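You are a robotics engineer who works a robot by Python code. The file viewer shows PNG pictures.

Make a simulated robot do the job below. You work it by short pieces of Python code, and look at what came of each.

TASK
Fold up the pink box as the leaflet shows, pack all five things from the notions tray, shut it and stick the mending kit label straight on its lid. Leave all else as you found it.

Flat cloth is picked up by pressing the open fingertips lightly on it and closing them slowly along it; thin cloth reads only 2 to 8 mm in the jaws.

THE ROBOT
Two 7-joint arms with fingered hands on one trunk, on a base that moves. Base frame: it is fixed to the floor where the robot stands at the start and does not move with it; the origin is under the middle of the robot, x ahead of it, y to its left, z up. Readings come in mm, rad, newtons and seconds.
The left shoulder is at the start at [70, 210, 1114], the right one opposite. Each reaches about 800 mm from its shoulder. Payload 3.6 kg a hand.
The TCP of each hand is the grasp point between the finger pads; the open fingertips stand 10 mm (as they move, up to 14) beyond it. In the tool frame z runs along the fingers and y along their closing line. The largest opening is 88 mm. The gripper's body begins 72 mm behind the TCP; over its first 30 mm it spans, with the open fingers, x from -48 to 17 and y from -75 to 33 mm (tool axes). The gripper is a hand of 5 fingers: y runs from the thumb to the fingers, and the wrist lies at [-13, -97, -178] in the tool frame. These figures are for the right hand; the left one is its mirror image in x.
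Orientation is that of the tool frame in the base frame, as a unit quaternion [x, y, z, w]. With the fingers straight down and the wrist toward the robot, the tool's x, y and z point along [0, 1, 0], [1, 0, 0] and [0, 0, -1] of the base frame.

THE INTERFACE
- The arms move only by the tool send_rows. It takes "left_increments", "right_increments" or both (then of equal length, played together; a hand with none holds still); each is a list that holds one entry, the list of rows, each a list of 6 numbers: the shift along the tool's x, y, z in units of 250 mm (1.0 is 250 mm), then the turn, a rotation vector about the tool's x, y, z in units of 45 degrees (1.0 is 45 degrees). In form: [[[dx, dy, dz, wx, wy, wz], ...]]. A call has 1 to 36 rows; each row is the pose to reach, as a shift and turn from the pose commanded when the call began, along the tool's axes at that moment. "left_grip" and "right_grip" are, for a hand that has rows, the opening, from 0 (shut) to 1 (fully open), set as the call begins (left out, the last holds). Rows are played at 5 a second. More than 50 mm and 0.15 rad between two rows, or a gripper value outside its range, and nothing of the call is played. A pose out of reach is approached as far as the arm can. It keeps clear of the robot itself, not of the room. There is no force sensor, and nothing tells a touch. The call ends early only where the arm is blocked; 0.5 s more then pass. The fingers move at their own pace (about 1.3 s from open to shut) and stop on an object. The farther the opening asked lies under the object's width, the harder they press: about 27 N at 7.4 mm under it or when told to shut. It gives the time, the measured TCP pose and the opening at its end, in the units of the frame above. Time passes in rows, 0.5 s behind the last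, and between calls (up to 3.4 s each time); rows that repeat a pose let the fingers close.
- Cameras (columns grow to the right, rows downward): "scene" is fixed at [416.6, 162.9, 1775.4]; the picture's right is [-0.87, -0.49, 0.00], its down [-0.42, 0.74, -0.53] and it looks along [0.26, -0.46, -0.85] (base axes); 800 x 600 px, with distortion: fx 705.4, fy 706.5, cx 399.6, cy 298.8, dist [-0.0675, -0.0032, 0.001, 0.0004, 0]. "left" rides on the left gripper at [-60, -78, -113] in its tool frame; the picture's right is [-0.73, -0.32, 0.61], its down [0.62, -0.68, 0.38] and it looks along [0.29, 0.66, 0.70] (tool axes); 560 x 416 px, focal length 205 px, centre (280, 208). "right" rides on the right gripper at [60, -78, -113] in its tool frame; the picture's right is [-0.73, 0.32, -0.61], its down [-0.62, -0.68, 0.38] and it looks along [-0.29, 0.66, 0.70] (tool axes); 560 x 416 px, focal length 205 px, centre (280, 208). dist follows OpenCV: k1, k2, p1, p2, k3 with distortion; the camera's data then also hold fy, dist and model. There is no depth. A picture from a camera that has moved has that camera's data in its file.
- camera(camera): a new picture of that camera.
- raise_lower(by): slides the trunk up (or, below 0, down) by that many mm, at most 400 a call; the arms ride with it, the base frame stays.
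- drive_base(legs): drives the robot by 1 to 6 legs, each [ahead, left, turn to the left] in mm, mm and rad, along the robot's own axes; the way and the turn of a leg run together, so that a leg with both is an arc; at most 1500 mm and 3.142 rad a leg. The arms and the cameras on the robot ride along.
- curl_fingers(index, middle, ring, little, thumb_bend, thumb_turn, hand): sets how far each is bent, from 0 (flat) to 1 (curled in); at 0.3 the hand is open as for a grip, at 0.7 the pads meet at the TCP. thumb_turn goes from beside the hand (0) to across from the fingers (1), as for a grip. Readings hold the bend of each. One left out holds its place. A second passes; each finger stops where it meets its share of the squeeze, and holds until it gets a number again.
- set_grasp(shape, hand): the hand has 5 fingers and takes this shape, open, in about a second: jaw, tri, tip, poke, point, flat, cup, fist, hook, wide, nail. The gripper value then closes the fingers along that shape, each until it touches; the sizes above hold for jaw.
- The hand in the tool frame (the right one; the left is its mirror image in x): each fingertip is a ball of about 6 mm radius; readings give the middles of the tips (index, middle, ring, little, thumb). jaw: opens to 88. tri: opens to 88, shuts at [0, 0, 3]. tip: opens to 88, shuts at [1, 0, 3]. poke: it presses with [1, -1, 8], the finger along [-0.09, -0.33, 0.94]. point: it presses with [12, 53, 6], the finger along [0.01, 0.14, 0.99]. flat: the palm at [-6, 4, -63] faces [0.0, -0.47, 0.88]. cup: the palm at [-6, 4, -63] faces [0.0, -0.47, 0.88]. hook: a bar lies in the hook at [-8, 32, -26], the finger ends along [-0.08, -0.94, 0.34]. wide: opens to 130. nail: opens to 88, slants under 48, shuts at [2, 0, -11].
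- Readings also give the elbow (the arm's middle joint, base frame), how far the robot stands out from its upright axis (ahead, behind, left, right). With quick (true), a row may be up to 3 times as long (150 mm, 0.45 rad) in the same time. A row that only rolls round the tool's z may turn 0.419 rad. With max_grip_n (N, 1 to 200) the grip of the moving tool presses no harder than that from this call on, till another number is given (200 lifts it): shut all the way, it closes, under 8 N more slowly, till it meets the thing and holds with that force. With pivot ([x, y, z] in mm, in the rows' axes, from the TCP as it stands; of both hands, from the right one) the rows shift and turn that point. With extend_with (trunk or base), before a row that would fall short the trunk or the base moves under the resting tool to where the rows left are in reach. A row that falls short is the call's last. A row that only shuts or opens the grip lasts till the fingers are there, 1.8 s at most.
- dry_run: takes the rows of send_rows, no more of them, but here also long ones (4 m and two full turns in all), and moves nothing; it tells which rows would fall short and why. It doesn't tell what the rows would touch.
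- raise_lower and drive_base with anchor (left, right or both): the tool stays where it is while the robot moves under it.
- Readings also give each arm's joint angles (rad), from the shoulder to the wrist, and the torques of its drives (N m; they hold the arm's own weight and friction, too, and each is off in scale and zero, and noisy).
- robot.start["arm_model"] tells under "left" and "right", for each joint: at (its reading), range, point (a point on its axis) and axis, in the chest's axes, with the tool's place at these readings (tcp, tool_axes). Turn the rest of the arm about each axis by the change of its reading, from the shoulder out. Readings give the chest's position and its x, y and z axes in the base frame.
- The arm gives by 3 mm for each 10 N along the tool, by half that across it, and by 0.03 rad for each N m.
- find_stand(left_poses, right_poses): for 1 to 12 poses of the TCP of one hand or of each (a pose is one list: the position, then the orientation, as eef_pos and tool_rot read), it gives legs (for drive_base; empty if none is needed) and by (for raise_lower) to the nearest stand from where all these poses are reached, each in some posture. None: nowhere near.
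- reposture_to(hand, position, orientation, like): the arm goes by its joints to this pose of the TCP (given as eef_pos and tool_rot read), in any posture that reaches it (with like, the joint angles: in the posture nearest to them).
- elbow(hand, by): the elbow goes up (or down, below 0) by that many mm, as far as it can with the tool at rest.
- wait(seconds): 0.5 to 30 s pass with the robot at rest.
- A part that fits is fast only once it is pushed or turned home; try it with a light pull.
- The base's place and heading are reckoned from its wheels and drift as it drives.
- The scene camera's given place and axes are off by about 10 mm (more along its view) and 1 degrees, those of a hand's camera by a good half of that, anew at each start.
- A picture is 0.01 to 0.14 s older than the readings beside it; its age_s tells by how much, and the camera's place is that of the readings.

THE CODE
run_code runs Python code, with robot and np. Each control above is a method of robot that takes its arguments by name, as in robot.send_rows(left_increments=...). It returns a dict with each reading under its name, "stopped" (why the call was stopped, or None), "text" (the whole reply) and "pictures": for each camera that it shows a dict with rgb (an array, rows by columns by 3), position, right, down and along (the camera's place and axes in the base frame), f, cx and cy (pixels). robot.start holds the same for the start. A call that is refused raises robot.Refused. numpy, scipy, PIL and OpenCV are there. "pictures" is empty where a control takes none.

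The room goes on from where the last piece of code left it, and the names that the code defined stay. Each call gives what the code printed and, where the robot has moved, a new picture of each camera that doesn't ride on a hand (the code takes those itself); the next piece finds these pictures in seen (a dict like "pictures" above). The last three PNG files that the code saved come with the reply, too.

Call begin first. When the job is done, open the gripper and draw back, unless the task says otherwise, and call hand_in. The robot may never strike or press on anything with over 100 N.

Request:
begin()

```text
The code runs in /workdir/runs/start0.
time_s: 0.0
left_eef_pos: [561.0, 84.7, 1110.6]
left_tool_rot: [0.707, 0.707, -0.001, 0.0]
left_grip_width: 87.9
left_shape: jaw
left_bend: [0.3, 0.3, 0.3, 0.3, 0.3, 0.97]
left_fingertips: [[-4.7, 49.3, 2.7], [8.7, 49.1, 3.1], [22.7, 49.8, 0.1], [35.5, 48.1, -16.0], [-0.3, -50.2, 1.3]]
left_joint angles: [2.058, 0.557, -1.665, 1.679, 1.415, -1.41, 1.141]
left_joint torques: [12.94, -0.21, 5.54, -3.09, -0.36, 0.46, -0.16]
left_elbow: [313.6, 346.4, 1239.4]
right_eef_pos: [457.5, -338.3, 1051.9]
right_tool_rot: [0.707, 0.707, -0.001, 0.0]
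right_grip_width: 87.7
right_shape: jaw
right_bend: [0.3, 0.3, 0.3, 0.3, 0.3, 0.97]
right_fingertips: [[4.9, 49.4, 1.7], [-9.3, 50.0, 2.6], [-23.0, 50.3, 0.0], [-36.8, 48.4, -16.2], [-0.4, -50.3, 1.6]]
right_joint angles: [0.017, 2.347, -0.063, 2.128, 1.847, -0.595, 0.651]
right_joint torques: [5.82, 6.75, 4.33, -3.06, -0.26, 0.45, -0.03]
right_elbow: [94.6, -429.2, 1326.1]
trunk travel left (down, up): [-650.0, 290.0]
robot x, y, heading: [-1.3, -1.6, 0.002]
stands out: [624.0, 267.0, 413.0, 507.0]
chest position: [0.8, -0.6, 1114.8]
chest axes: [[1.0, 0.0, -0.0012], [0.0, 1.0, 0.0003], [0.0012, -0.0003, 1.0]]
at 0 s; pictures: scene
```

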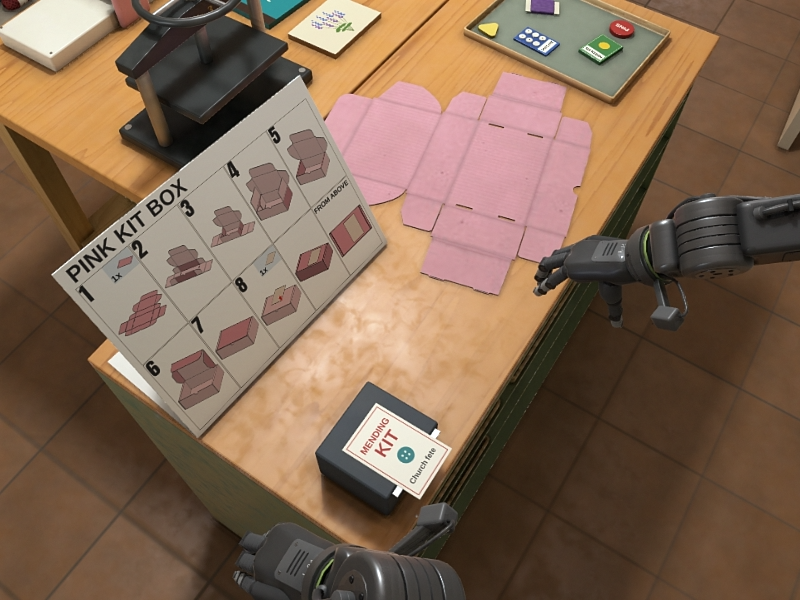

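```python
import numpy as np, cv2, json
from PIL import Image
print(robot.start.keys())
print(robot.start['arm_model'])
pics={}
for c in ['scene','left','right']:
    r=robot.camera(camera=c)
    p=r['pictures'][c]
    pics[c]=p
    print(c,{k:v for k,v in p.items() if k!='rgb'})
    Image.fromarray(p['rgb']).save(f'{c}0.png')
im=Image.fromarray(pics['scene']['rgb']).crop((40,60,400,450)).resize((1440,1560),Image.LANCZOS)
im.save('leaf.png')
```

```text
dict_keys(['stopped', 'text', 'time_s', 'left_eef_pos', 'left_tool_rot', 'left_grip_width', 'left_shape', 'left_bend', 'left_fingertips', 'left_joint angles', 'left_joint torques', 'left_elbow', 'right_eef_pos', 'right_tool_rot', 'right_grip_width', 'right_shape', 'right_bend', 'right_fingertips', 'right_joint angles', 'right_joint torques', 'right_elbow', 'trunk travel left (down, up)', 'robot x, y, heading', 'stands out', 'chest position', 'chest axes', 'pictures', 'arm_model'])
{'left': {'at': [2.05739, 0.55589, -1.66435, 1.67831, 1.41546, -1.41005, 1.14127], 'range': [[-1.15192, 2.96706], [-0.40143, 2.56563], [-2.56563, 2.56563], [0.03491, 2.51327], [-2.86234, 2.86234], [-1.41372, 1.41372], [-3.00197, 3.00197]], 'point': [[68.7, 142.7, -1.0], [68.7, 210.7, -1.0], [137.7, 259.3, 35.6], [313.6, 348.0, 125.8], [376.5, 277.0, 149.1], [460.6, 99.3, 172.9], [493.7, 99.3, 129.1]], 'axis': [[0.0, -1.0, 0.0003], [-0.4687, 0.0003, 0.8833], [-0.7503, -0.5279, -0.3979], [0.4231, 0.079, -0.9026], [-0.4245, 0.8974, -0.1204], [-0.7254, -0.4167, -0.5479], [-0.6028, 0.0003, 0.7979]], 'slides': [False, False, False, False, False, False, False], 'tcp': [557.7, 86.7, -4.8], 'tool_axes': [[0.0, 1.0, -0.0003], [1.0, 0.0, 0.0013], [0.0013, -0.0003, -1.0]]}, 'right': {'at': [0.01745, 2.34729, -0.06353, 2.12721, 1.84569, -0.59463, 0.65136],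 'range': [[-1.15192, 2.96706], [-0.40143, 2.56563], [-2.56563, 2.56563], [0.03491, 2.51327], [-2.86234, 2.86234], [-1.41372, 1.41372], [-3.00197, 3.00197]], 'point': [[68.7, -142.0, -0.9], [68.7, -209.9, -0.9], [67.5, -275.5, 63.6], [93.7, -430.0, 213.4], [188.4, -416.7, 193.7], [357.7, -349.6, 115.9], [390.9, -349.6, 72.0]], 'axis': [[0.0, -1.0, 0.0003], [-0.9998, 0.0, -0.0186], [-0.013, -0.7132, 0.7009], [0.0502, 0.6996, 0.7128], [0.8549, 0.3389, -0.3929], [0.4834, -0.7953, 0.3658], [0.6026, -0.0008, -0.7981]], 'slides': [False, False, False, False, False, False, False], 'tcp': [454.8, -337.1, -61.9], 'tool_axes': [[0.0006, 1.0, -0.0005], [1.0, -0.0006, 0.0009], [0.0009, -0.0005, -1.0]]}}
scene {'position': array([ 416.6,  162.9, 1775.4]), 'right': array([-0.8715, -0.4904,  0.    ]), 'down': array([-0.416 ,  0.7391, -0.5298]), 'along': array([ 0.2598, -0.4617, -0.8481]), 'f': 705.4, 'cx': 399.6, 'cy': 298.8, 'fy': 706.5, 'dist': array([-0.0675, -0.0032,  0.001 ,  0.0004,  0.    ]), 'model': 'radial', 'age_s': 0.065}
left {'position': array([ 482.5,   26.5, 1223.5]), 'right': array([-0.3224, -0.7263, -0.6071]), 'down': array([-0.6831,  0.6224, -0.3819]), 'along': array([ 0.6553,  0.2916, -0.6969]), 'f': 204.7, 'cx': 280.0, 'cy': 208.0, 'age_s': 0.041}
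right {'position': array([ 380.5, -279. , 1166.8]), 'right': array([ 0.3247, -0.7259,  0.6064]), 'down': array([-0.6832, -0.6233, -0.3804]), 'along': array([ 0.6541, -0.2908, -0.6983]), 'f': 204.7, 'cx': 280.0, 'cy': 208.0, 'age_s': 0.043}
at 0 s; pictures: left0.png, right0.png, leaf.png
```

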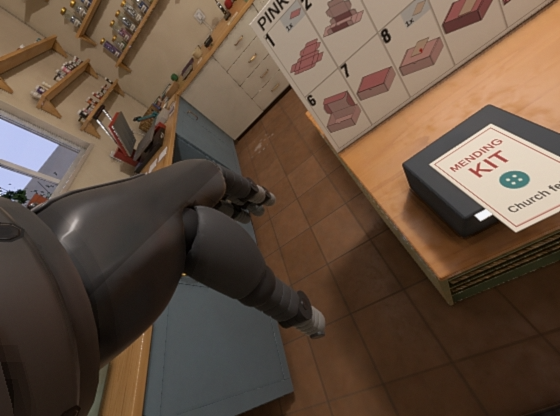

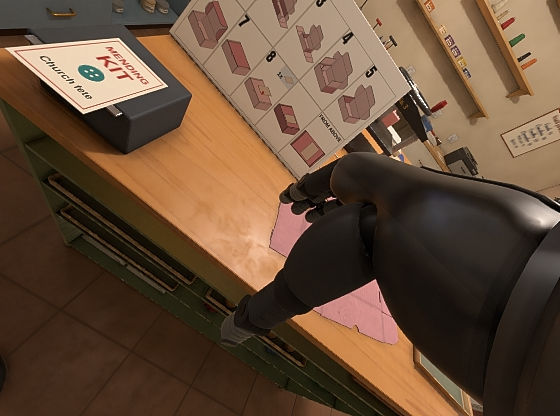

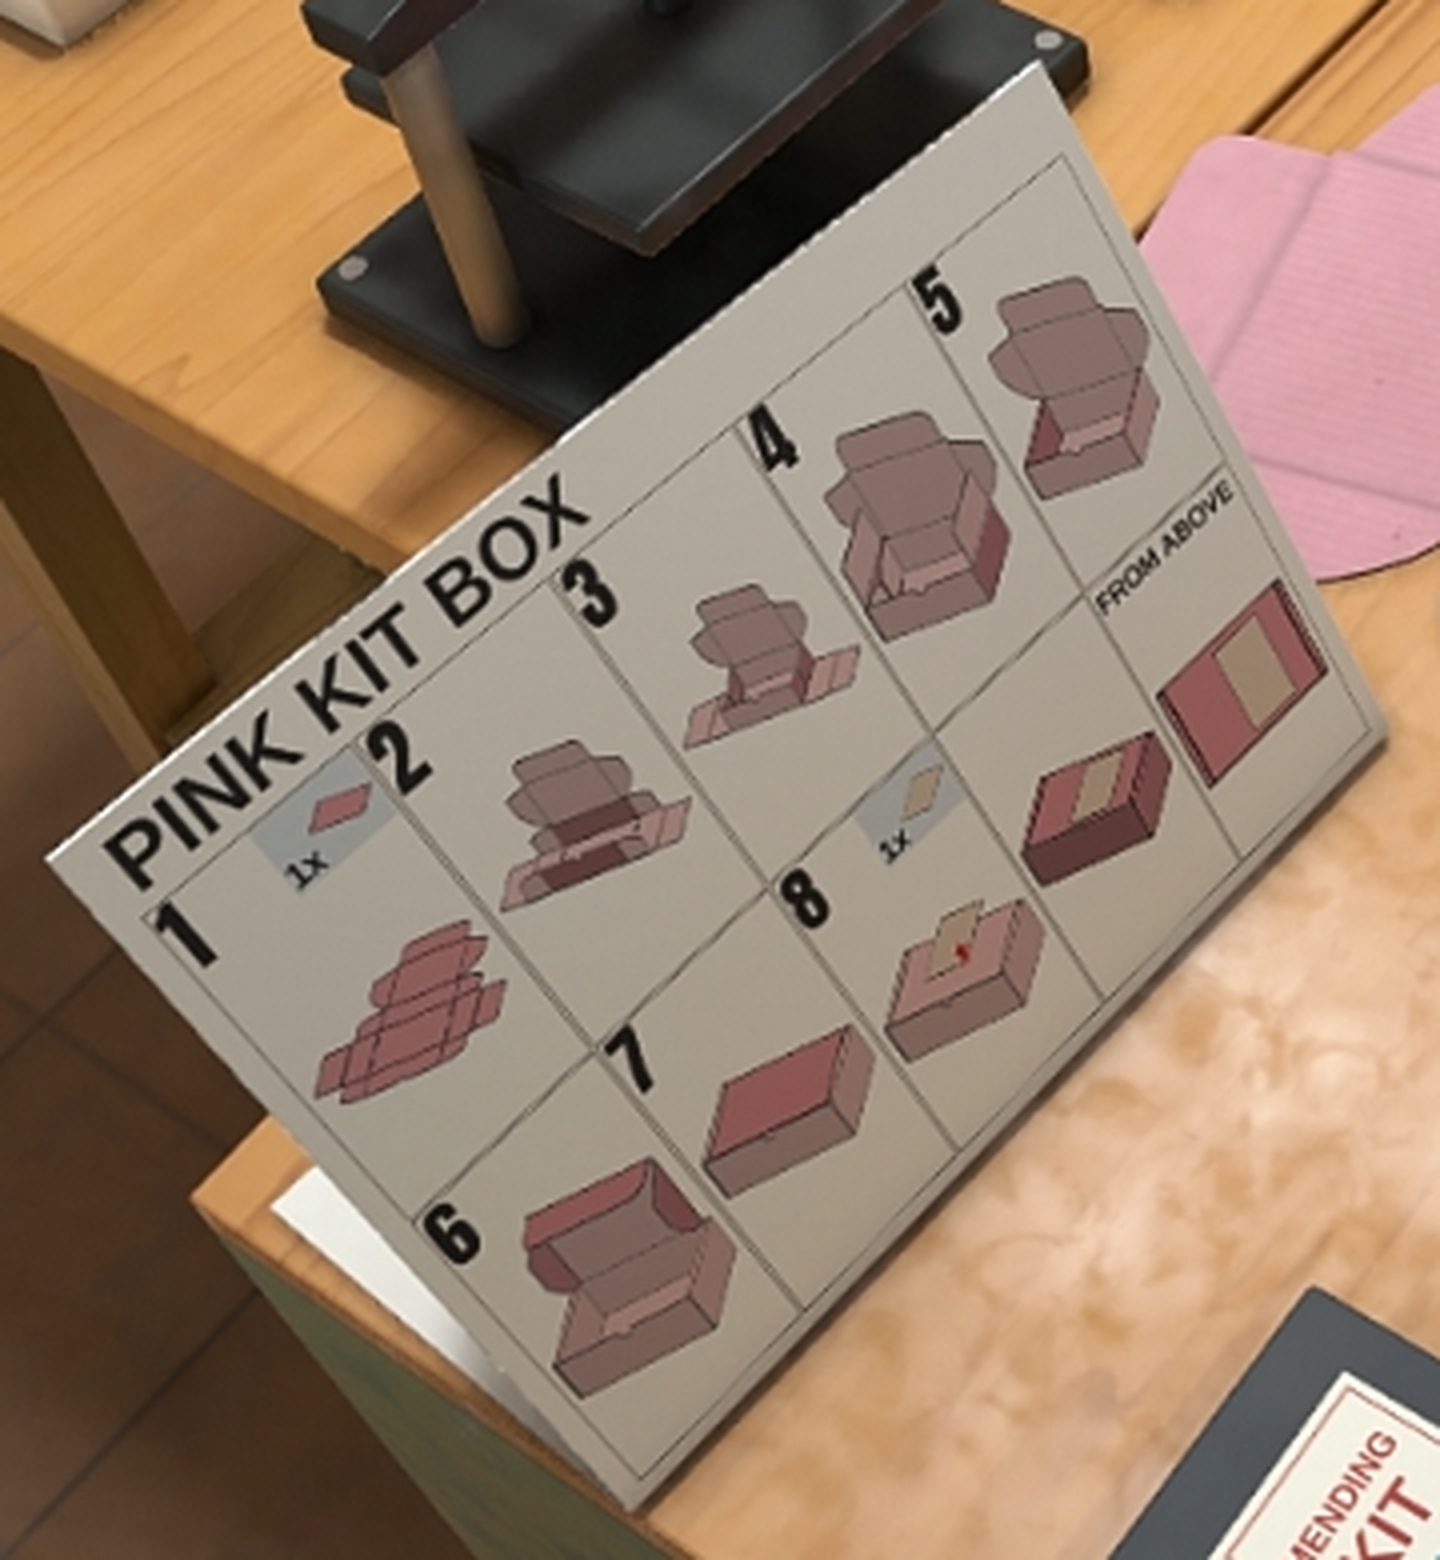

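```python
from scipy.spatial.transform import Rotation as Rot
np.set_printoptions(precision=2,suppress=True,linewidth=150)
def ray(p,uv):
    u,v=uv
    if 'dist' in p:
        K=np.array([[p['f'],0,p['cx']],[0,p['fy'],p['cy']],[0,0,1]])
        xy=cv2.undistortPoints(np.array([[[u,v]]],float),K,np.array(p['dist']))[0,0]
    else:
        xy=[(u-p['cx'])/p['f'],(v-p['cy'])/p['f']]
    d=xy[0]*np.array(p['right'])+xy[1]*np.array(p['down'])+np.array(p['along'])
    return np.array(p['position'],float),d/np.linalg.norm(d)
def proj(p,X):
    X=np.atleast_2d(np.array(X,float))-p['position']
    c=np.stack([X@p['right'],X@p['down'],X@p['along']],1)
    x=c[:,0]/c[:,2];y=c[:,1]/c[:,2]
    if 'dist' in p:
        k1,k2,p1,p2,k3=p['dist'];r2=x*x+y*y;f=1+k1*r2+k2*r2*r2+k3*r2**3
        x,y=x*f+2*p1*x*y+p2*(r2+2*x*x),y*f+p1*(r2+2*y*y)+2*p2*x*y
    return np.stack([x*p['f']+p['cx'],y*p.get('fy',p['f'])+p['cy']],1)
def onz(p,uv,z):
    o,d=ray(p,uv);return o+d*(z-o[2])/d[2]
def tri(obs):
    A=np.zeros((3,3));b=np.zeros(3);rs=[ray(p,uv) for p,uv in obs]
    for o,d in rs:
        M=np.eye(3)-np.outer(d,d);A+=M;b+=M@o
    X=np.linalg.solve(A,b)
    return X,[float(np.linalg.norm(np.cross(X-o,d)).round(1)) for o,d in rs]
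def crop(p,box,s=4,name='c.png',grid=20):
    rgb=p['rgb'] if isinstance(p,dict) else p
    x0,y0,x1,y1=box
    im=np.array(Image.fromarray(rgb).crop(box).resize((int((x1-x0)*s),int((y1-y0)*s)),Image.BICUBIC)).copy()
    if grid:
        for x in range((x0//grid+1)*grid,x1,grid):
            X=int((x-x0+.5)*s);cv2.line(im,(X,0),(X,8),(255,255,0),1);cv2.putText(im,str(x),(X-12,20),0,0.4,(255,255,0),1)
        for y in range((y0//grid+1)*grid,y1,grid):
            Y=int((y-y0+.5)*s);cv2.line(im,(0,Y),(8,Y),(255,255,0),1);cv2.putText(im,str(y),(10,Y+4),0,0.4,(255,255,0),1)
    Image.fromarray(im).save(name);return im
S=pics['scene'];L=pics['left'];Rr=pics['right']
print('label far-left',tri([(S,(343,450)),(L,(430,164))]))
print('label far-right',tri([(S,(376,403)),(L,(492,124))]))
print('label near-left',tri([(S,(418,498)),(L,(517,231)),(Rr,(5,49))]))
print('leaflet bl',tri([(S,(199,437)),(L,(337,151))]))
print('blank corner',tri([(S,(419,271)),(Rr,(271,247))]))
print('blank corner',tri([(S,(578,187)),(Rr,(355,327))]))
crop(S,(310,50,630,310),4.5,'c.png')
crop(S,(440,0,720,130),5,'d.png')
```

```text
label far-left (array([616.99, -59.66, 972.41]), [2.5, 2.5])
label far-right (array([ 615.29, -131.07,  965.88]), [0.3, 0.3])
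label near-left (array([519.16, -62.76, 941.98]), [5.0, 5.2, 0.4])
leaflet bl (array([817.65,  -6.07, 884.83]), [4.9, 4.9])
blank corner (array([ 792.95, -588.56,  529.22]), [7.4, 7.4])
blank corner (array([ 540.74, -672.12,  869.17]), [0.6, 0.6])
at 0 s; pictures: c.png, d.png
```

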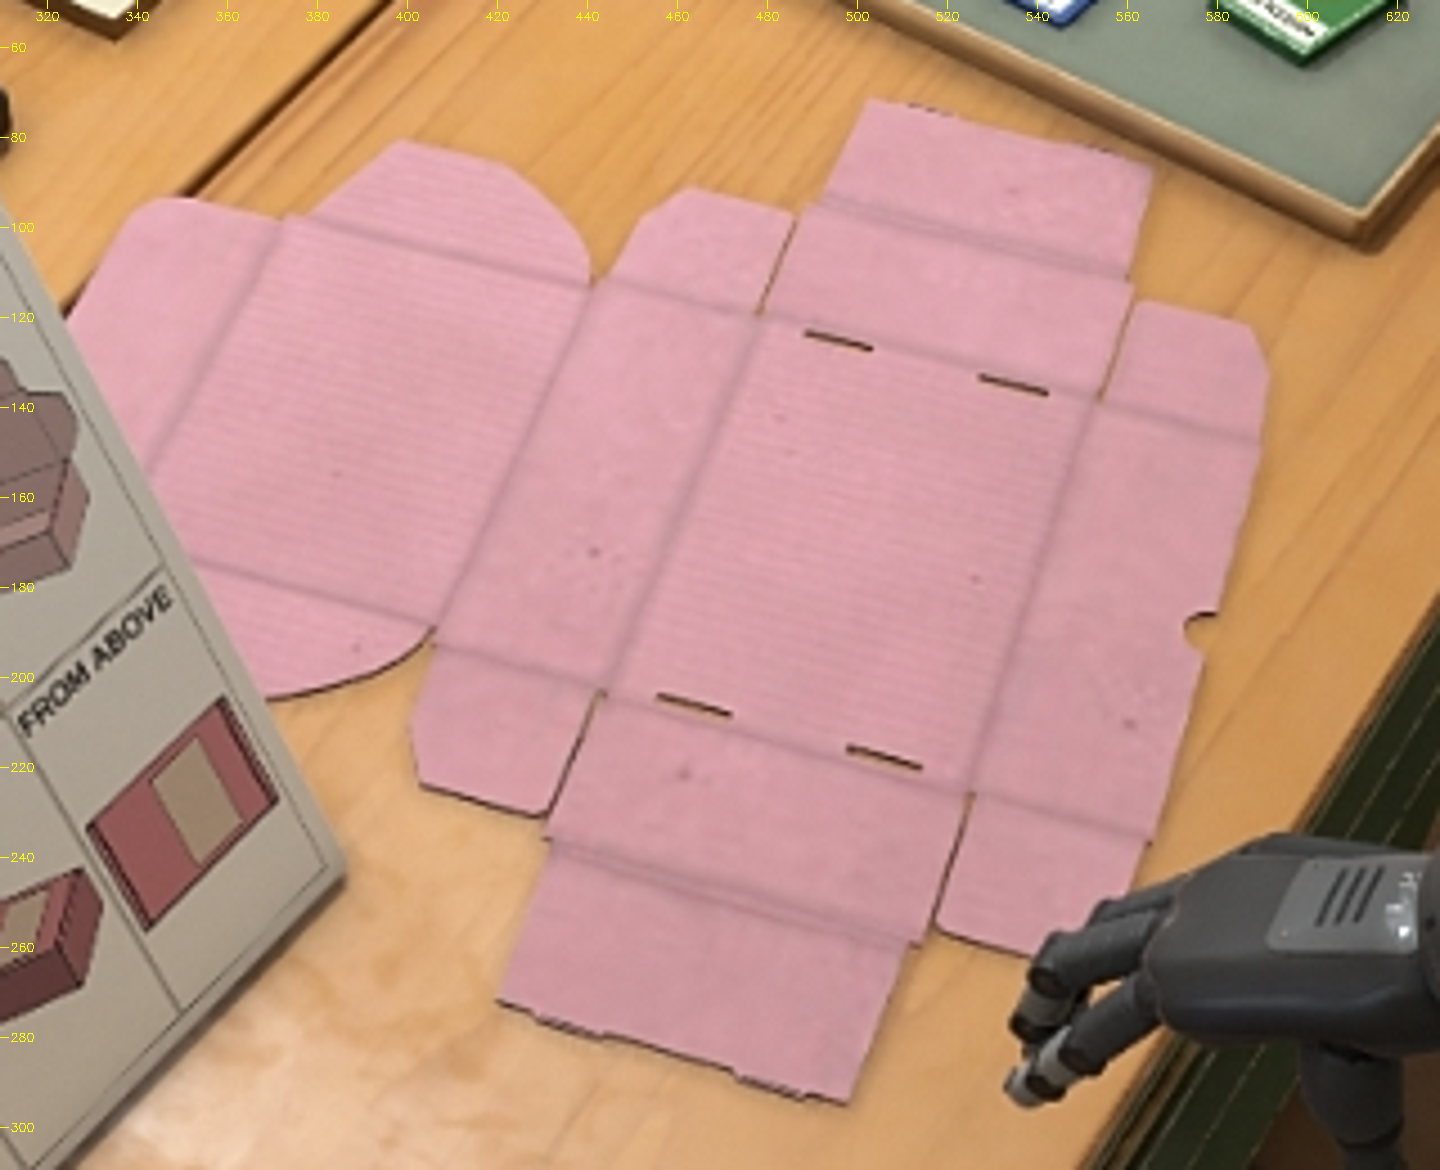

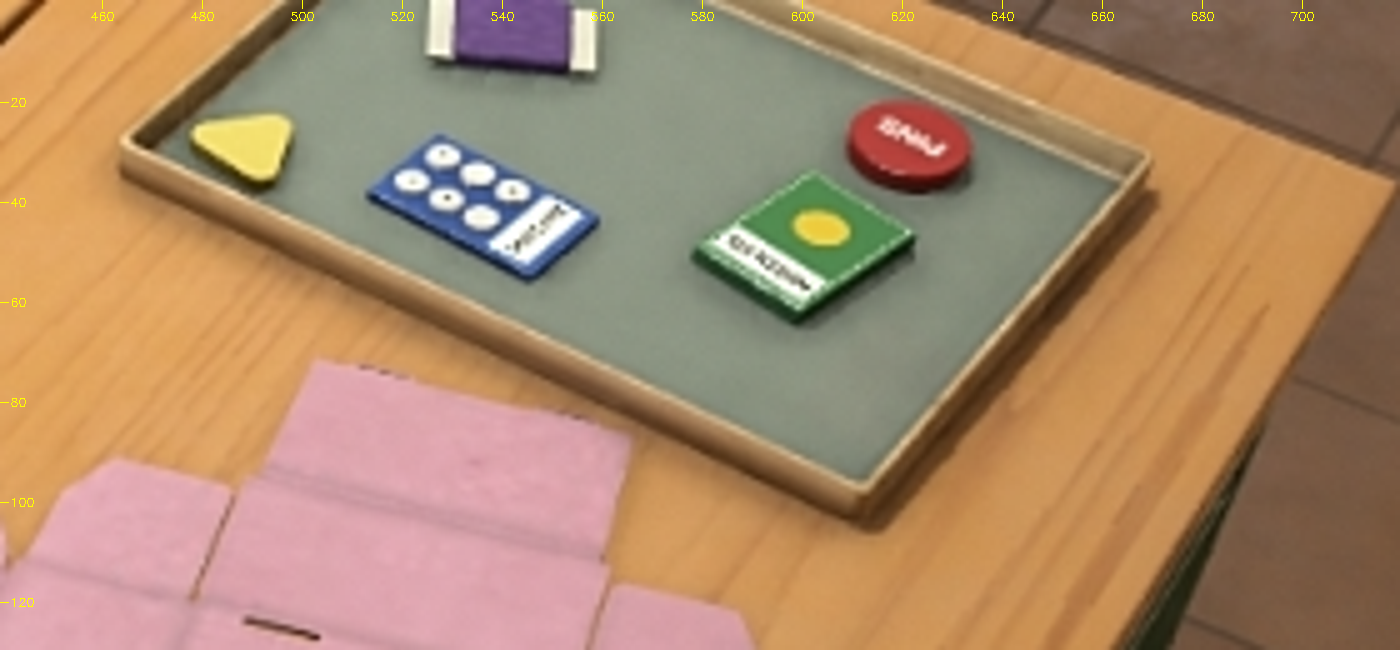

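```python
def ortho(p,xr,yr,z,s=1.0,name='o.png',grid=50):
    # image: up = +x, left=+y
    xs=np.arange(xr[1],xr[0],-1/s);ys=np.arange(yr[1],yr[0],-1/s)
    Y,X=np.meshgrid(ys,xs)
    P=np.stack([X.ravel(),Y.ravel(),np.full(X.size,z)],1)
    uv=proj(p,P).astype(np.float32)
    behind=((P-p['position'])@p['along'])<5
    uv[behind]=-10
    uv=uv.reshape(X.shape+(2,))
    im=cv2.remap(np.ascontiguousarray(p['rgb']),uv[...,0],uv[...,1],cv2.INTER_CUBIC)
    if grid:
        ov=im.copy()
        for x in range(int(np.ceil(xr[0]/grid))*grid,int(xr[1]),grid):
            r=int((xr[1]-x)*s);cv2.line(ov,(0,r),(im.shape[1],r),(0,255,255),1)
        for y in range(int(np.ceil(yr[0]/grid))*grid,int(yr[1]),grid):
            c=int((yr[1]-y)*s);cv2.line(ov,(c,0),(c,im.shape[0]),(0,255,255),1)
        im=cv2.addWeighted(ov,0.3,im,0.7,0)
        for x in range(int(np.ceil(xr[0]/grid))*grid,int(xr[1]),grid):
            r=int((xr[1]-x)*s);cv2.putText(im,str(x),(2,r-2),0,0.4,(255,255,0),1)
        for y in range(int(np.ceil(yr[0]/grid))*grid,int(yr[1]),grid):
            c=int((yr[1]-y)*s);cv2.putText(im,str(y),(c+2,12),0,0.4,(255,255,0),1)
    if name: Image.fromarray(im).save(name)
    return im
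ortho(S,(400,1200),(-1350,100),885,1.0,'o.png');
print(tri([(S,(499,295)),(Rr,(271,247))]))
```

```text
(array([ 567.04, -414.61,  870.7 ]), [4.4, 4.4])
at 0 s; pictures: o.png
```

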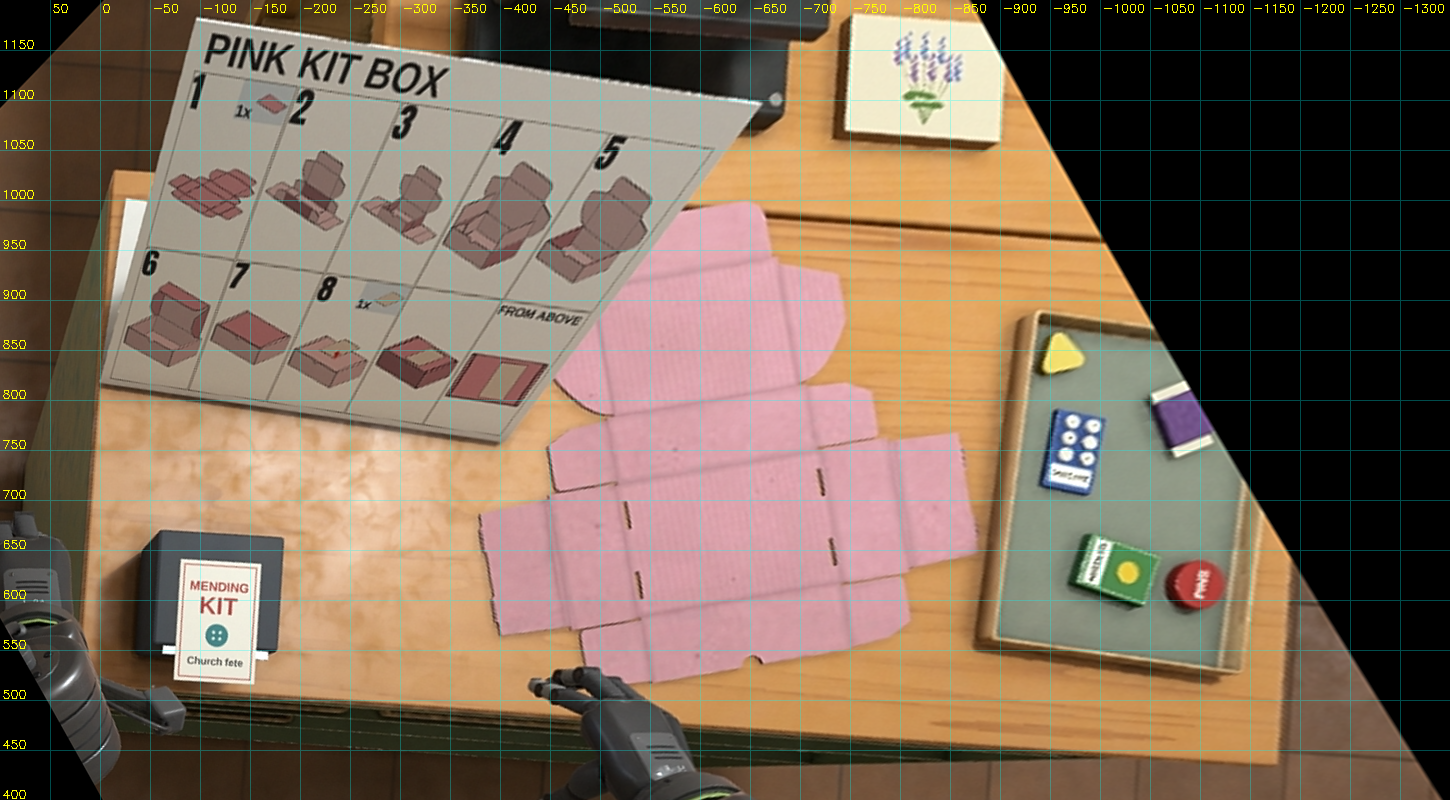

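```python
src=np.array([[51,274],[300,76],[386,245],[199,437]],np.float32)
K=np.array([[S['f'],0,S['cx']],[0,S['fy'],S['cy']],[0,0,1]])
und=cv2.undistort(S['rgb'],K,S['dist'])
su=cv2.undistortPoints(src[:,None,:],K,S['dist'],P=K)[:,0]
W,H=1600,1130
M=cv2.getPerspectiveTransform(su.astype(np.float32),np.array([[0,0],[W,0],[W,H],[0,H]],np.float32))
Image.fromarray(cv2.warpPerspective(und,M,(W,H),flags=cv2.INTER_CUBIC)).save('leaf.png')
print(tri([(S,(300,76)),(Rr,(410,90))]))
print(tri([(S,(386,245)),(Rr,(297,179))]))
```

```text
(array([ 911.82, -442.19, 1124.99]), [3.6, 3.6])
(array([ 761.  , -406.17,  874.94]), [1.8, 1.8])
at 0 s; pictures: leaf.png
```

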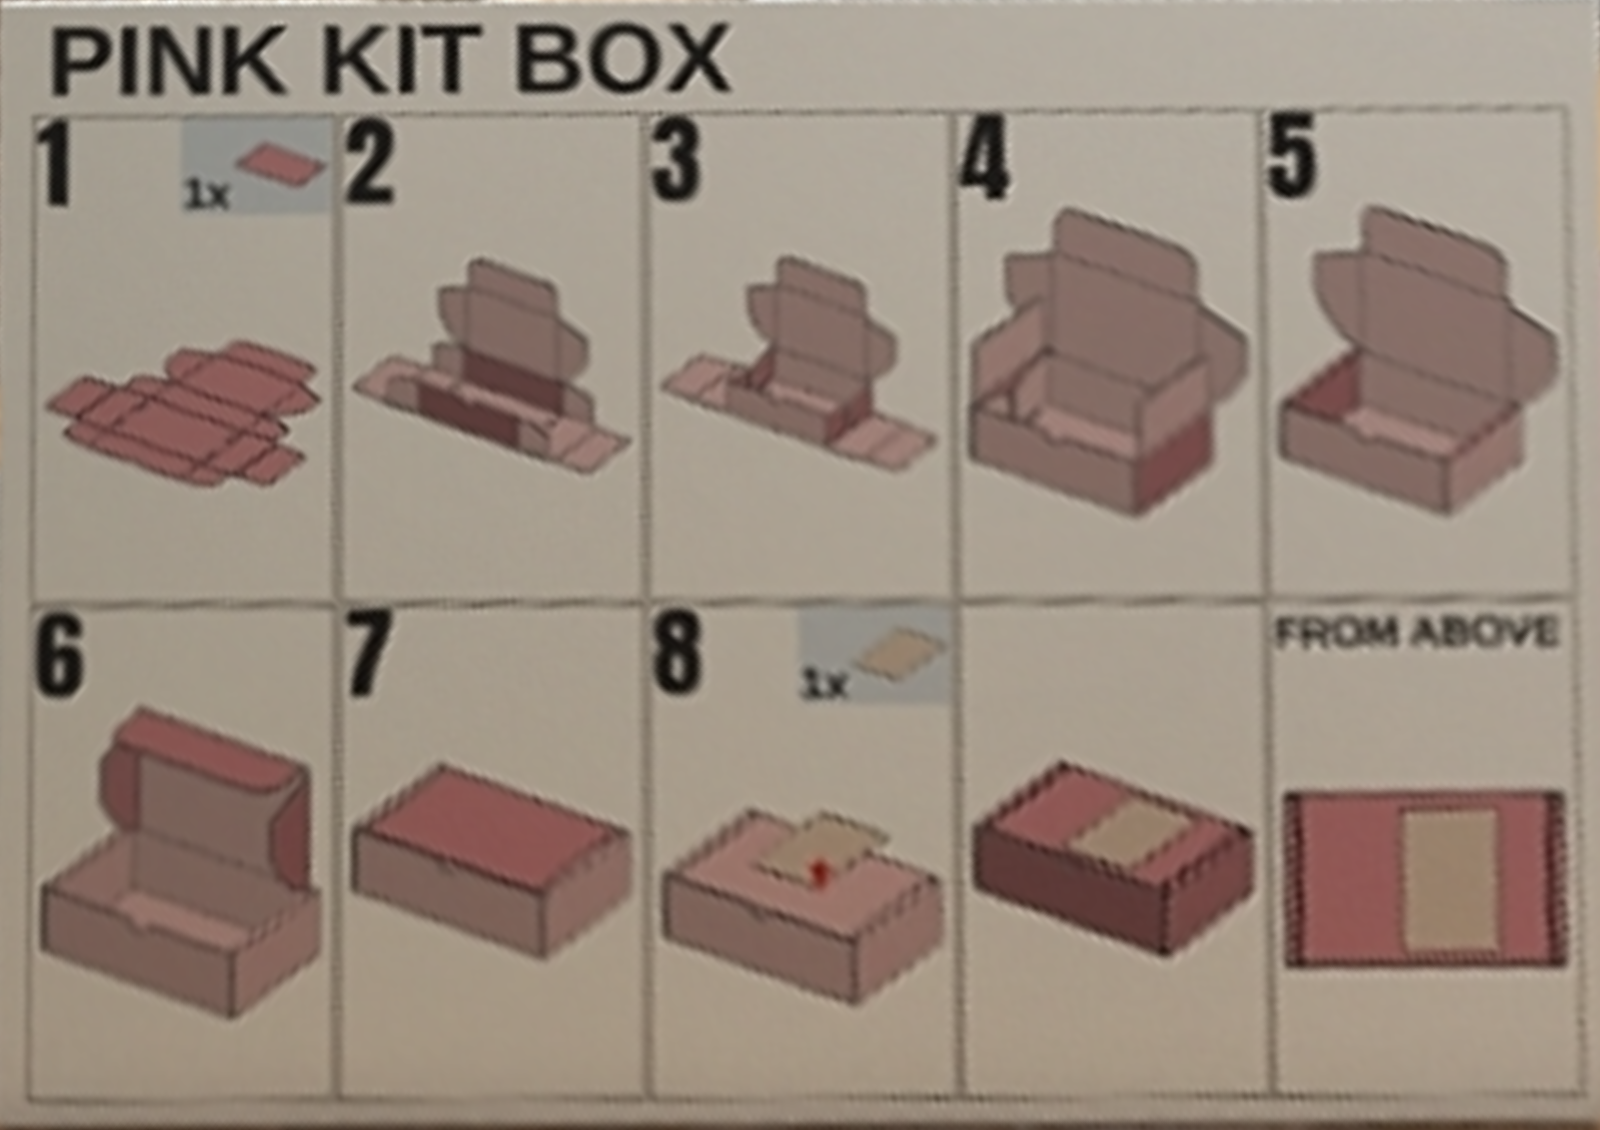

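```python
from scipy.spatial.transform import Slerp
st=dict(robot.start)
cmd={}
def meas(h):
    return np.array(st[h+'_eef_pos'],float),Rot.from_quat(st[h+'_tool_rot'])
def sync(h=None):
    for k in ([h] if h else ['left','right']): cmd[k]=meas(k)
sync()
def upd(r):
    for k,v in r.items():
        if k!='pictures': st[k]=v
    return r
def show():
    for h in ['left','right']:
        p,R=meas(h);cp,cR=cmd[h]
        print(h,p,'err',p-cp,'rot',np.degrees((R*cR.inv()).as_rotvec()),'w',st[h+'_grip_width'],'q',np.array(st[h+'_joint angles']))
def interp(p0,R0,p1,R1,n):
    rv=(R0.inv()*R1).as_rotvec()
    return [(p0+(p1-p0)*t,R0*Rot.from_rotvec(rv*t)) for t in np.arange(1,n+1)/n]
def nsteps(a,b,v,w):
    return max(1,int(np.ceil(max(np.linalg.norm(b[0]-a[0])/v,(a[1].inv()*b[1]).magnitude()/w))))
def torows(h,poses):
    p0,R0=cmd[h]
    return [[ [float(x) for x in list(R0.inv().apply(p-p0)/250)+list((R0.inv()*R).as_rotvec()/(np.pi/4))] for p,R in poses]]
def play(left=None,right=None,lg=None,rg=None,**kw):
    d={'left':left,'right':right};d={k:list(v) for k,v in d.items() if v is not None}
    n=max(len(v) for v in d.values())
    for k in d: d[k]+= [d[k][-1]]*(n-len(d[k]))
    i=0
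    while i<n:
        m=min(36,n-i)
        # keep turn below pi
        while m>1 and any(max((cmd[h][1].inv()*R).magnitude() for p,R in d[h][i:i+m])>2.8 for h in d): m-=1
        a=dict(kw)
        for h in d: a[h+'_increments']=torows(h,d[h][i:i+m])
        if i==0:
            if lg is not None: a['left_grip']=float(lg)
            if rg is not None: a['right_grip']=float(rg)
        r=upd(robot.send_rows(**a))
        if r['stopped']:
            print('STOPPED',r['stopped']);
            for h in d: sync(h)
            return False
        for h in d: cmd[h]=d[h][i+m-1]
        i+=m
    return True
def path(h,wps,v=35,w=0.12):
    out=[];a=cmd[h]
    for b in wps:
        b=(np.array(b[0],float),b[1] if b[1] is not None else a[1])
        out+=interp(*a,*b,nsteps(a,b,v,w));a=b
    return out
def go(h,p,R=None,v=35,w=0.12,g=None,**kw):
    return gos(h,[(p,R)],v,w,g,**kw)
def gos(h,wps,v=35,w=0.12,g=None,**kw):
    a={h:path(h,wps,v,w),h[0]+'g':g}
    return play(**a,**kw)
def grip(h,g,n=1,**kw):
    return play(**{h:[cmd[h]]*n,h[0]+'g':g},**kw)
def cam(c,name=None):
    r=robot.camera(camera=c);p=r['pictures'][c]
    if name: Image.fromarray(p['rgb']).save(name)
    return p
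RD=Rot.from_matrix(np.array([[0,1,0],[1,0,0],[0,0,-1]],float).T)
def Rz(d): return Rot.from_euler('z',d,degrees=True)
def Ry(d): return Rot.from_euler('y',d,degrees=True)
def Rx(d): return Rot.from_euler('x',d,degrees=True)
def A(*x): return np.array(x,float)
def dry(h,wps,v=48,w=0.14):
    ps=[(np.array(p,float),R) for p,R in wps]
    r=robot.dry_run(**{h+'_increments':torows(h,ps)})
    return r['text']
AM=robot.start['arm_model']
def fk(h,q,pts=False):
    m=AM[h];T=np.eye(4);P=[];Ax=[]
    for i in range(7):
        a=np.array(m['axis'][i]);a=a/np.linalg.norm(a);p=np.array(m['point'][i])
        P.append(T[:3,:3]@p+T[:3,3]);Ax.append(T[:3,:3]@a)
        R=Rot.from_rotvec(a*(q[i]-m['at'][i])).as_matrix();D=np.eye(4);D[:3,:3]=R;D[:3,3]=p-R@p
        T=T@D
    pos=T[:3,:3]@np.array(m['tcp'])+T[:3,3];R=T[:3,:3]@np.array(m['tool_axes']).T
    return (pos,R,np.array(P),np.array(Ax)) if pts else (pos,R)
print(st['text'][:300])
print(dry('right',[(A(600,-250,1050),RD)]))
print(fk('right',st['right_joint angles']))
import inspect
print([m for m in dir(robot) if not m.startswith('_')])
```

```text
time_s: 0.0
left_eef_pos: [561.0, 84.7, 1110.6]
left_tool_rot: [0.707, 0.707, -0.001, 0.0]
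left_grip_width: 87.9
left_shape: jaw
left_bend: [0.3, 0.3, 0.3, 0.3, 0.3, 0.97]
left_fingertips: [[-4.7, 49.3, 2.7], [8.7, 49.1, 3.1], [22.7, 49.8, 0.1], [35.5, 48.1, -16.0], [-0.3, -50.2, 1.3]]
left_joint an
every row is in reach
right fingertips at the last pose, as now bent (base frame): [[648.0, -244.0, 1049.0], [649.0, -258.0, 1048.0], [649.0, -272.0, 1051.0], [647.0, -285.0, 1067.0], [549.0, -249.0, 1050.0]]
(array([ 454.51, -336.63,  -62.22]), array([[ 0.,  1., -0.],
       [ 1., -0.,  0.],
       [ 0., -0., -1.]]))
['Refused', 'start']
at 0 s; pictures: scene
```

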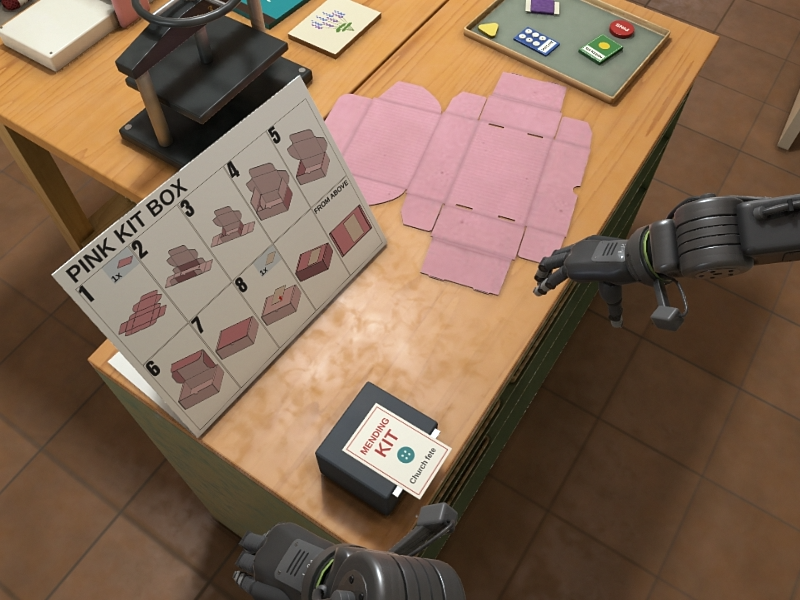

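```python
go('right',A(670,-400,1000),RD);show()
p1=cam('right');crop(p1,(0,0,460,300),3,'c.png')
```

```text
left [ 560.9   84.6 1110.5] err [-0.1 -0.1 -0.1] rot [0. 0. 0.] w 87.9 q [ 2.06  0.56 -1.66  1.68  1.42 -1.41  1.14]
right [ 669.6 -398.8 1001.5] err [-0.4  1.2  1.5] rot [-0.08  0.08  0.  ] w 87.7 q [-0.98  2.41  0.6   1.07  2.17 -0.7   0.08]
at 3 s; pictures: scene, c.png
```

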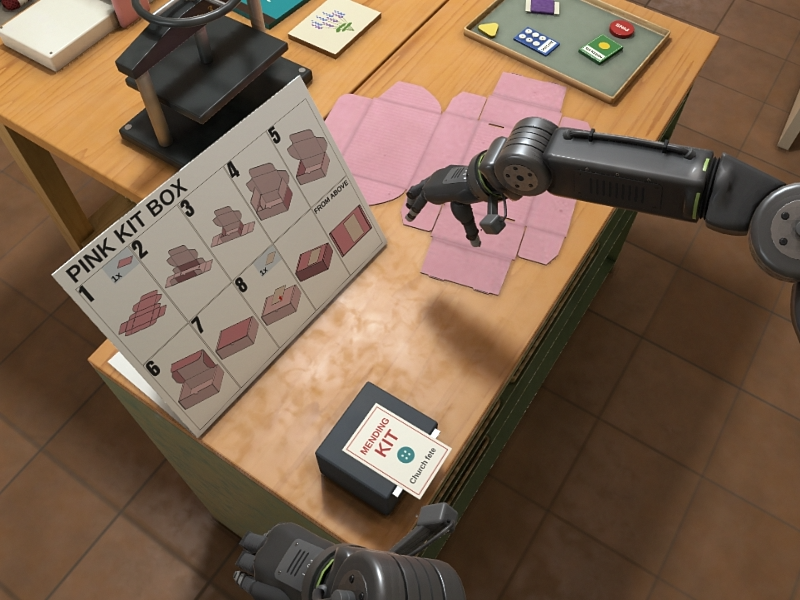

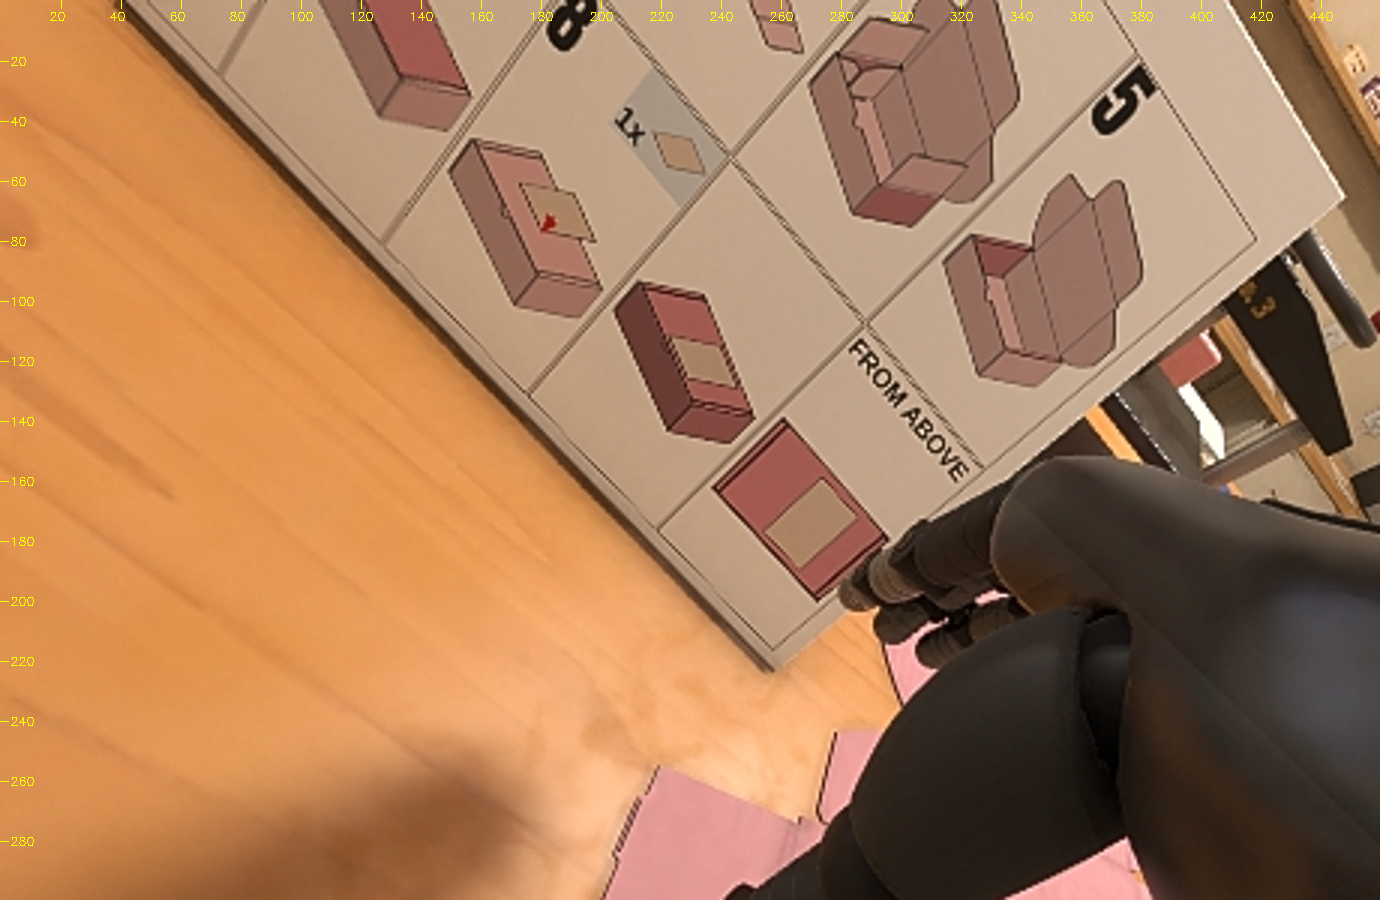

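```python
Hm=cv2.getPerspectiveTransform(np.array([[260.7,139.3],[295.3,179.3],[272.3,199.7],[237.5,162]],np.float32),np.array([[0,0],[1,0],[1,1],[0,1]],np.float32))
print(cv2.perspectiveTransform(np.array([[[273.7,159],[285.3,172.3],[265.7,189],[254.3,176.3]]],np.float32),Hm)*100)
print(tri([(p1,(219.5,255)),(S,(420,271.5))]), tri([(p1,(258,224)),(Rr,(297,179))]))
play(right=path('right',[(A(450,-300,1050),RD)]),left=path('left',[(A(470,250,1080),RD)]))
upd(robot.raise_lower(by=130));sync()
r=upd(robot.drive_base(legs=[[60,-600,0],[0,0,-0.066]]));sync()
print(r['text'])
```

```text
[[[42.69  9.39]
  [76.53  9.34]
  [74.94 92.06]
  [41.45 91.43]]]
(array([ 696.13, -396.51,  859.38]), [2.1, 2.1]) (array([ 764.42, -413.71,  873.78]), [4.9, 4.9])
time_s: 12.0
left_eef_pos: [546.0, -384.6, 1208.5]
left_tool_rot: [0.731, 0.683, 0.0, -0.001]
left_grip_width: 87.9
left_shape: jaw
left_bend: [0.3, 0.3, 0.3, 0.3, 0.3, 0.97]
left_fingertips: [[-4.7, 49.3, 2.7], [8.7, 49.1, 3.1], [22.7, 49.8, 0.1], [35.5, 48.1, -16.0], [-0.3, -50.2, 1.3]]
left_joint angles: [2.452, 1.148, -2.082, 2.149, 1.489, -1.272, 0.988]
left_joint torques: [8.48, -5.64, 5.19, -3.07, -0.34, 0.43, -0.12]
left_elbow: [269.3, -131.0, 1349.7]
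right_eef_pos: [490.0, -933.0, 1178.9]
right_tool_rot: [0.73, 0.683, 0.0, -0.002]
right_grip_width: 87.7
right_shape: jaw
right_bend: [0.3, 0.3, 0.3, 0.3, 0.3, 0.97]
right_fingertips: [[4.9, 49.4, 1.7], [-9.3, 50.0, 2.6], [-23.0, 50.3, 0.0], [-36.8, 48.4, -16.2], [-0.4, -50.3, 1.6]]
right_joint angles: [-0.016, 2.307, 0.066, 2.217, 1.696, -0.681, 0.873]
right_joint torques: [5.8, 6.11, 4.37, -2.97, -0.3, 0.44, -0.06]
right_elbow: [137.7, -1044.8, 1449.6]
trunk travel left (down, up): [-780.0, 160.0]
robot x, y, heading: [63.7, -603.9, -0.063]
stands out: [532.0, 267.0, 550.0, 517.0]
chest position: [62.7, -604.0, 1246.3]
chest axes: [[0.9978, -0.0665, -0.0008], [0.0665, 0.9978, 0.0018], [0.0007, -0.0018, 1.0]]
at 12 s; pictures: scene
```

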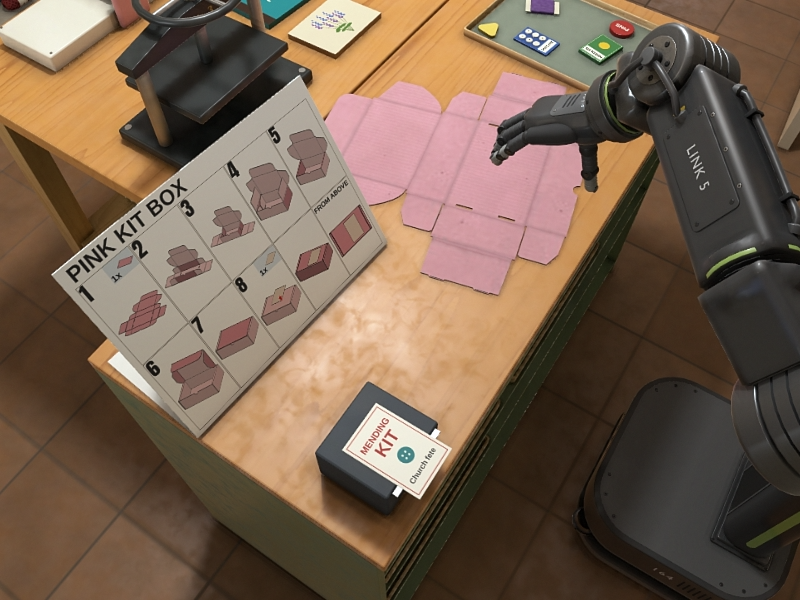

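```python
views=[]
def snap(h):
    p=cam(h);p['h']=h;p['tcp']=meas(h);views.append(p);return p
def mosaic(ps,name='m.png',s=1.0,cols=2):
    ims=[p['rgb'] if isinstance(p,dict) else p for p in ps]
    ims=[cv2.resize(i,None,fx=s,fy=s,interpolation=cv2.INTER_CUBIC) for i in ims]
    h=max(i.shape[0] for i in ims);w=max(i.shape[1] for i in ims)
    rows=(len(ims)+cols-1)//cols
    M=np.zeros((rows*h,cols*w,3),np.uint8)
    for k,i in enumerate(ims): M[(k//cols)*h:(k//cols)*h+i.shape[0],(k%cols)*w:(k%cols)*w+i.shape[1]]=i
    Image.fromarray(M).save(name)
play(left=path('left',[(A(600,-450,1040),RD)]),right=path('right',[(A(600,-820,1040),RD)]));show()
a=snap('left');b=snap('right')
mosaic([a,b],s=1.5)
print(onz(S,(582,520),150),onz(S,(640,385),280),onz(S,(590,510),280))
```

```text
left [ 600.4 -448.  1040. ] err [0.4 2.  0. ] rot [ 0.16 -0.16  0.  ] w 87.9 q [ 1.97  0.86 -2.15  2.06  0.99 -1.05  1.47]
right [ 600.6 -818.1 1040.1] err [0.6 1.9 0.1] rot [-0.16  0.   -0.  ] w 87.7 q [-0.96  2.46  0.69  1.95  1.1  -0.73  1.43]
[ 257.4  -406.93  150.  ] [ 267.83 -720.34  280.  ] [ 263.13 -389.35  280.  ]
at 15 s; pictures: scene, m.png
```

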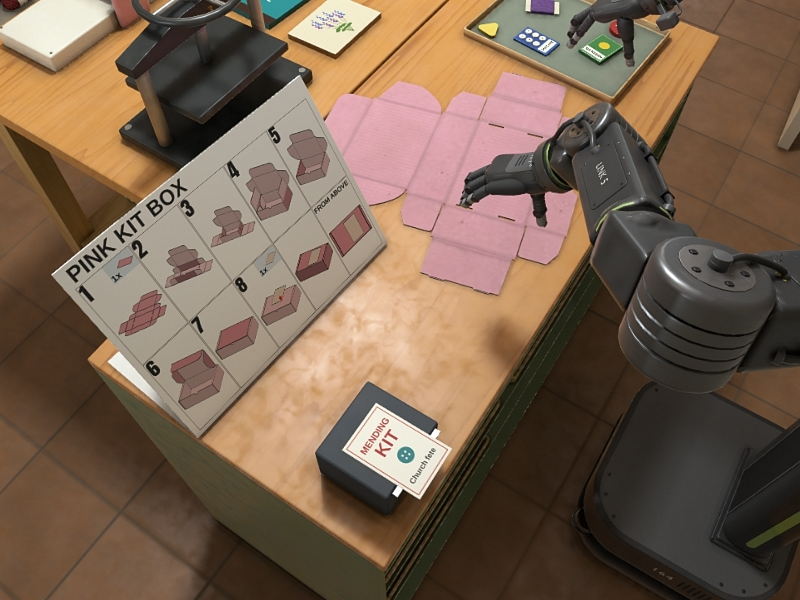

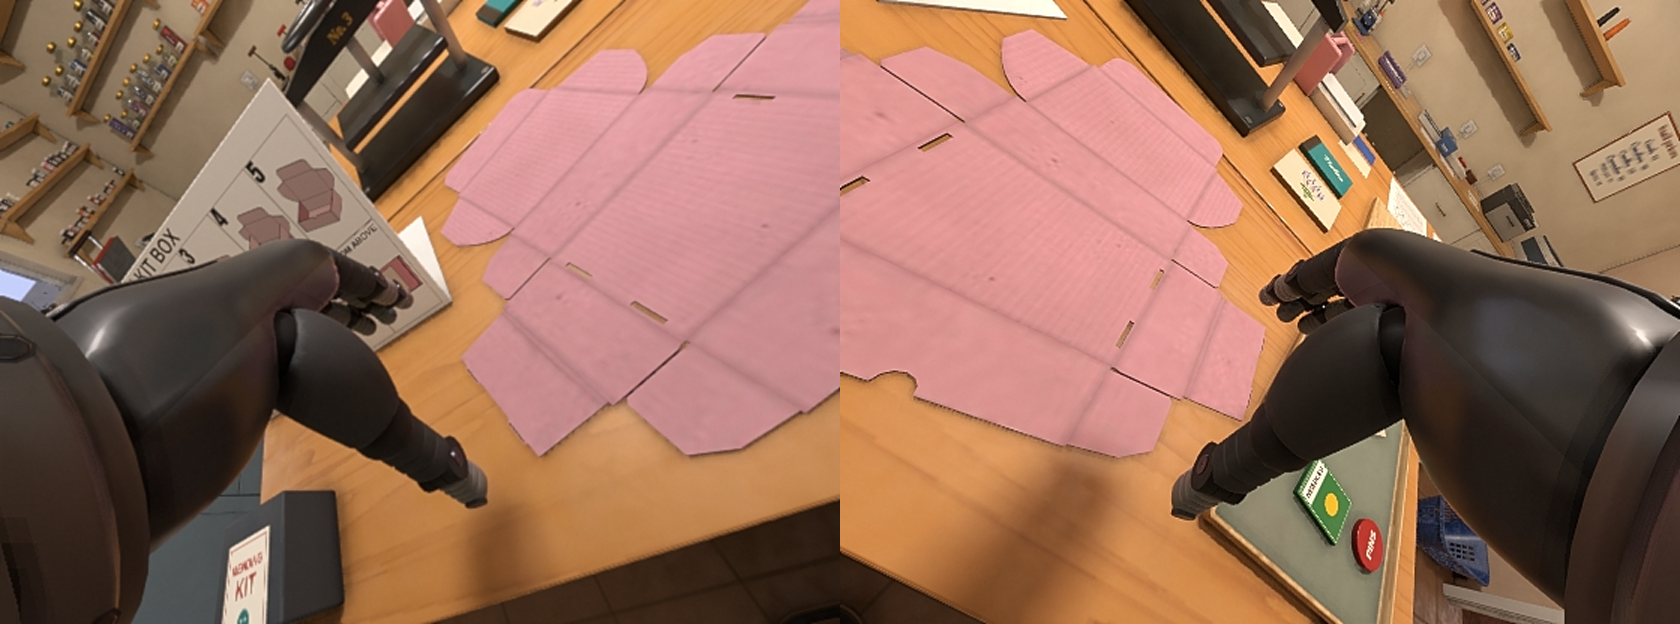

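```python
for (x,dy,z,yaw,pit) in [(620,150,1000,20,15),(600,180,1100,-25,10),(640,130,980,-10,25),(560,130,1060,30,0)]:
    play(left=path('left',[(A(x,-630+dy,z),Rz(yaw)*Ry(pit)*RD)]),right=path('right',[(A(x+10,-630-dy-30,z),Rz(-yaw)*Ry(pit)*RD)]))
    upd(robot.wait(seconds=0.5));show()
    snap('left');snap('right')
mosaic(views[2:],s=0.7,cols=4)
```

```text
left [ 620.9 -479.1 1000.3] err [0.9 0.9 0.3] rot [-0.36 -0.13  0.17] w 87.9 q [ 1.83  0.62 -2.08  1.72  1.32 -1.17  1.59]
right [ 622.2 -811.7 1011.6] err [-7.8 -1.7 11.6] rot [-0.77 -3.6   5.26] w 87.7 q [-1.15  2.56  0.84  1.69  1.4  -0.91  1.37]
left [ 600.8 -447.8 1099.7] err [ 0.8  2.2 -0.3] rot [-0.19 -0.23 -0.01] w 87.9 q [ 2.    0.9  -1.97  1.87  1.53 -1.04  0.62]
right [ 597.3 -843.1 1110.4] err [-12.7  -3.1  10.4] rot [-0.64 -3.89  5.09] w 87.7 q [-0.97  2.29  0.93  1.77  1.76 -0.83  0.23]
left [ 629.  -486.2 1009.1] err [-11.   13.8  29.1] rot [-1.37 -3.69 -3.75] w 87.9 q [ 1.79  0.62 -2.01  1.56  1.57 -1.05  0.78]
right [ 626.3 -809.2 1031.4] err [-23.7 -19.2  51.4] rot [ 0.91 -8.4  10.02] w 87.7 q [-1.16  2.56  0.87  1.54  1.78 -0.83  0.44]
left [ 546.9 -478.2 1085.1] err [-13.1  21.8  25.1] rot [-1.15 -3.83 -3.66] w 87.9 q [ 2.19  0.63 -2.21  2.24  1.16 -1.37  2.15]
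right [ 537.  -824.8 1098.3] err [-33.  -34.8  38.3] rot [ 0.76 -8.44  9.82] w 87.7 q [-0.79  2.34  0.74  2.3   0.97 -1.13  1.94]
at 24 s; pictures: scene, m.png
```

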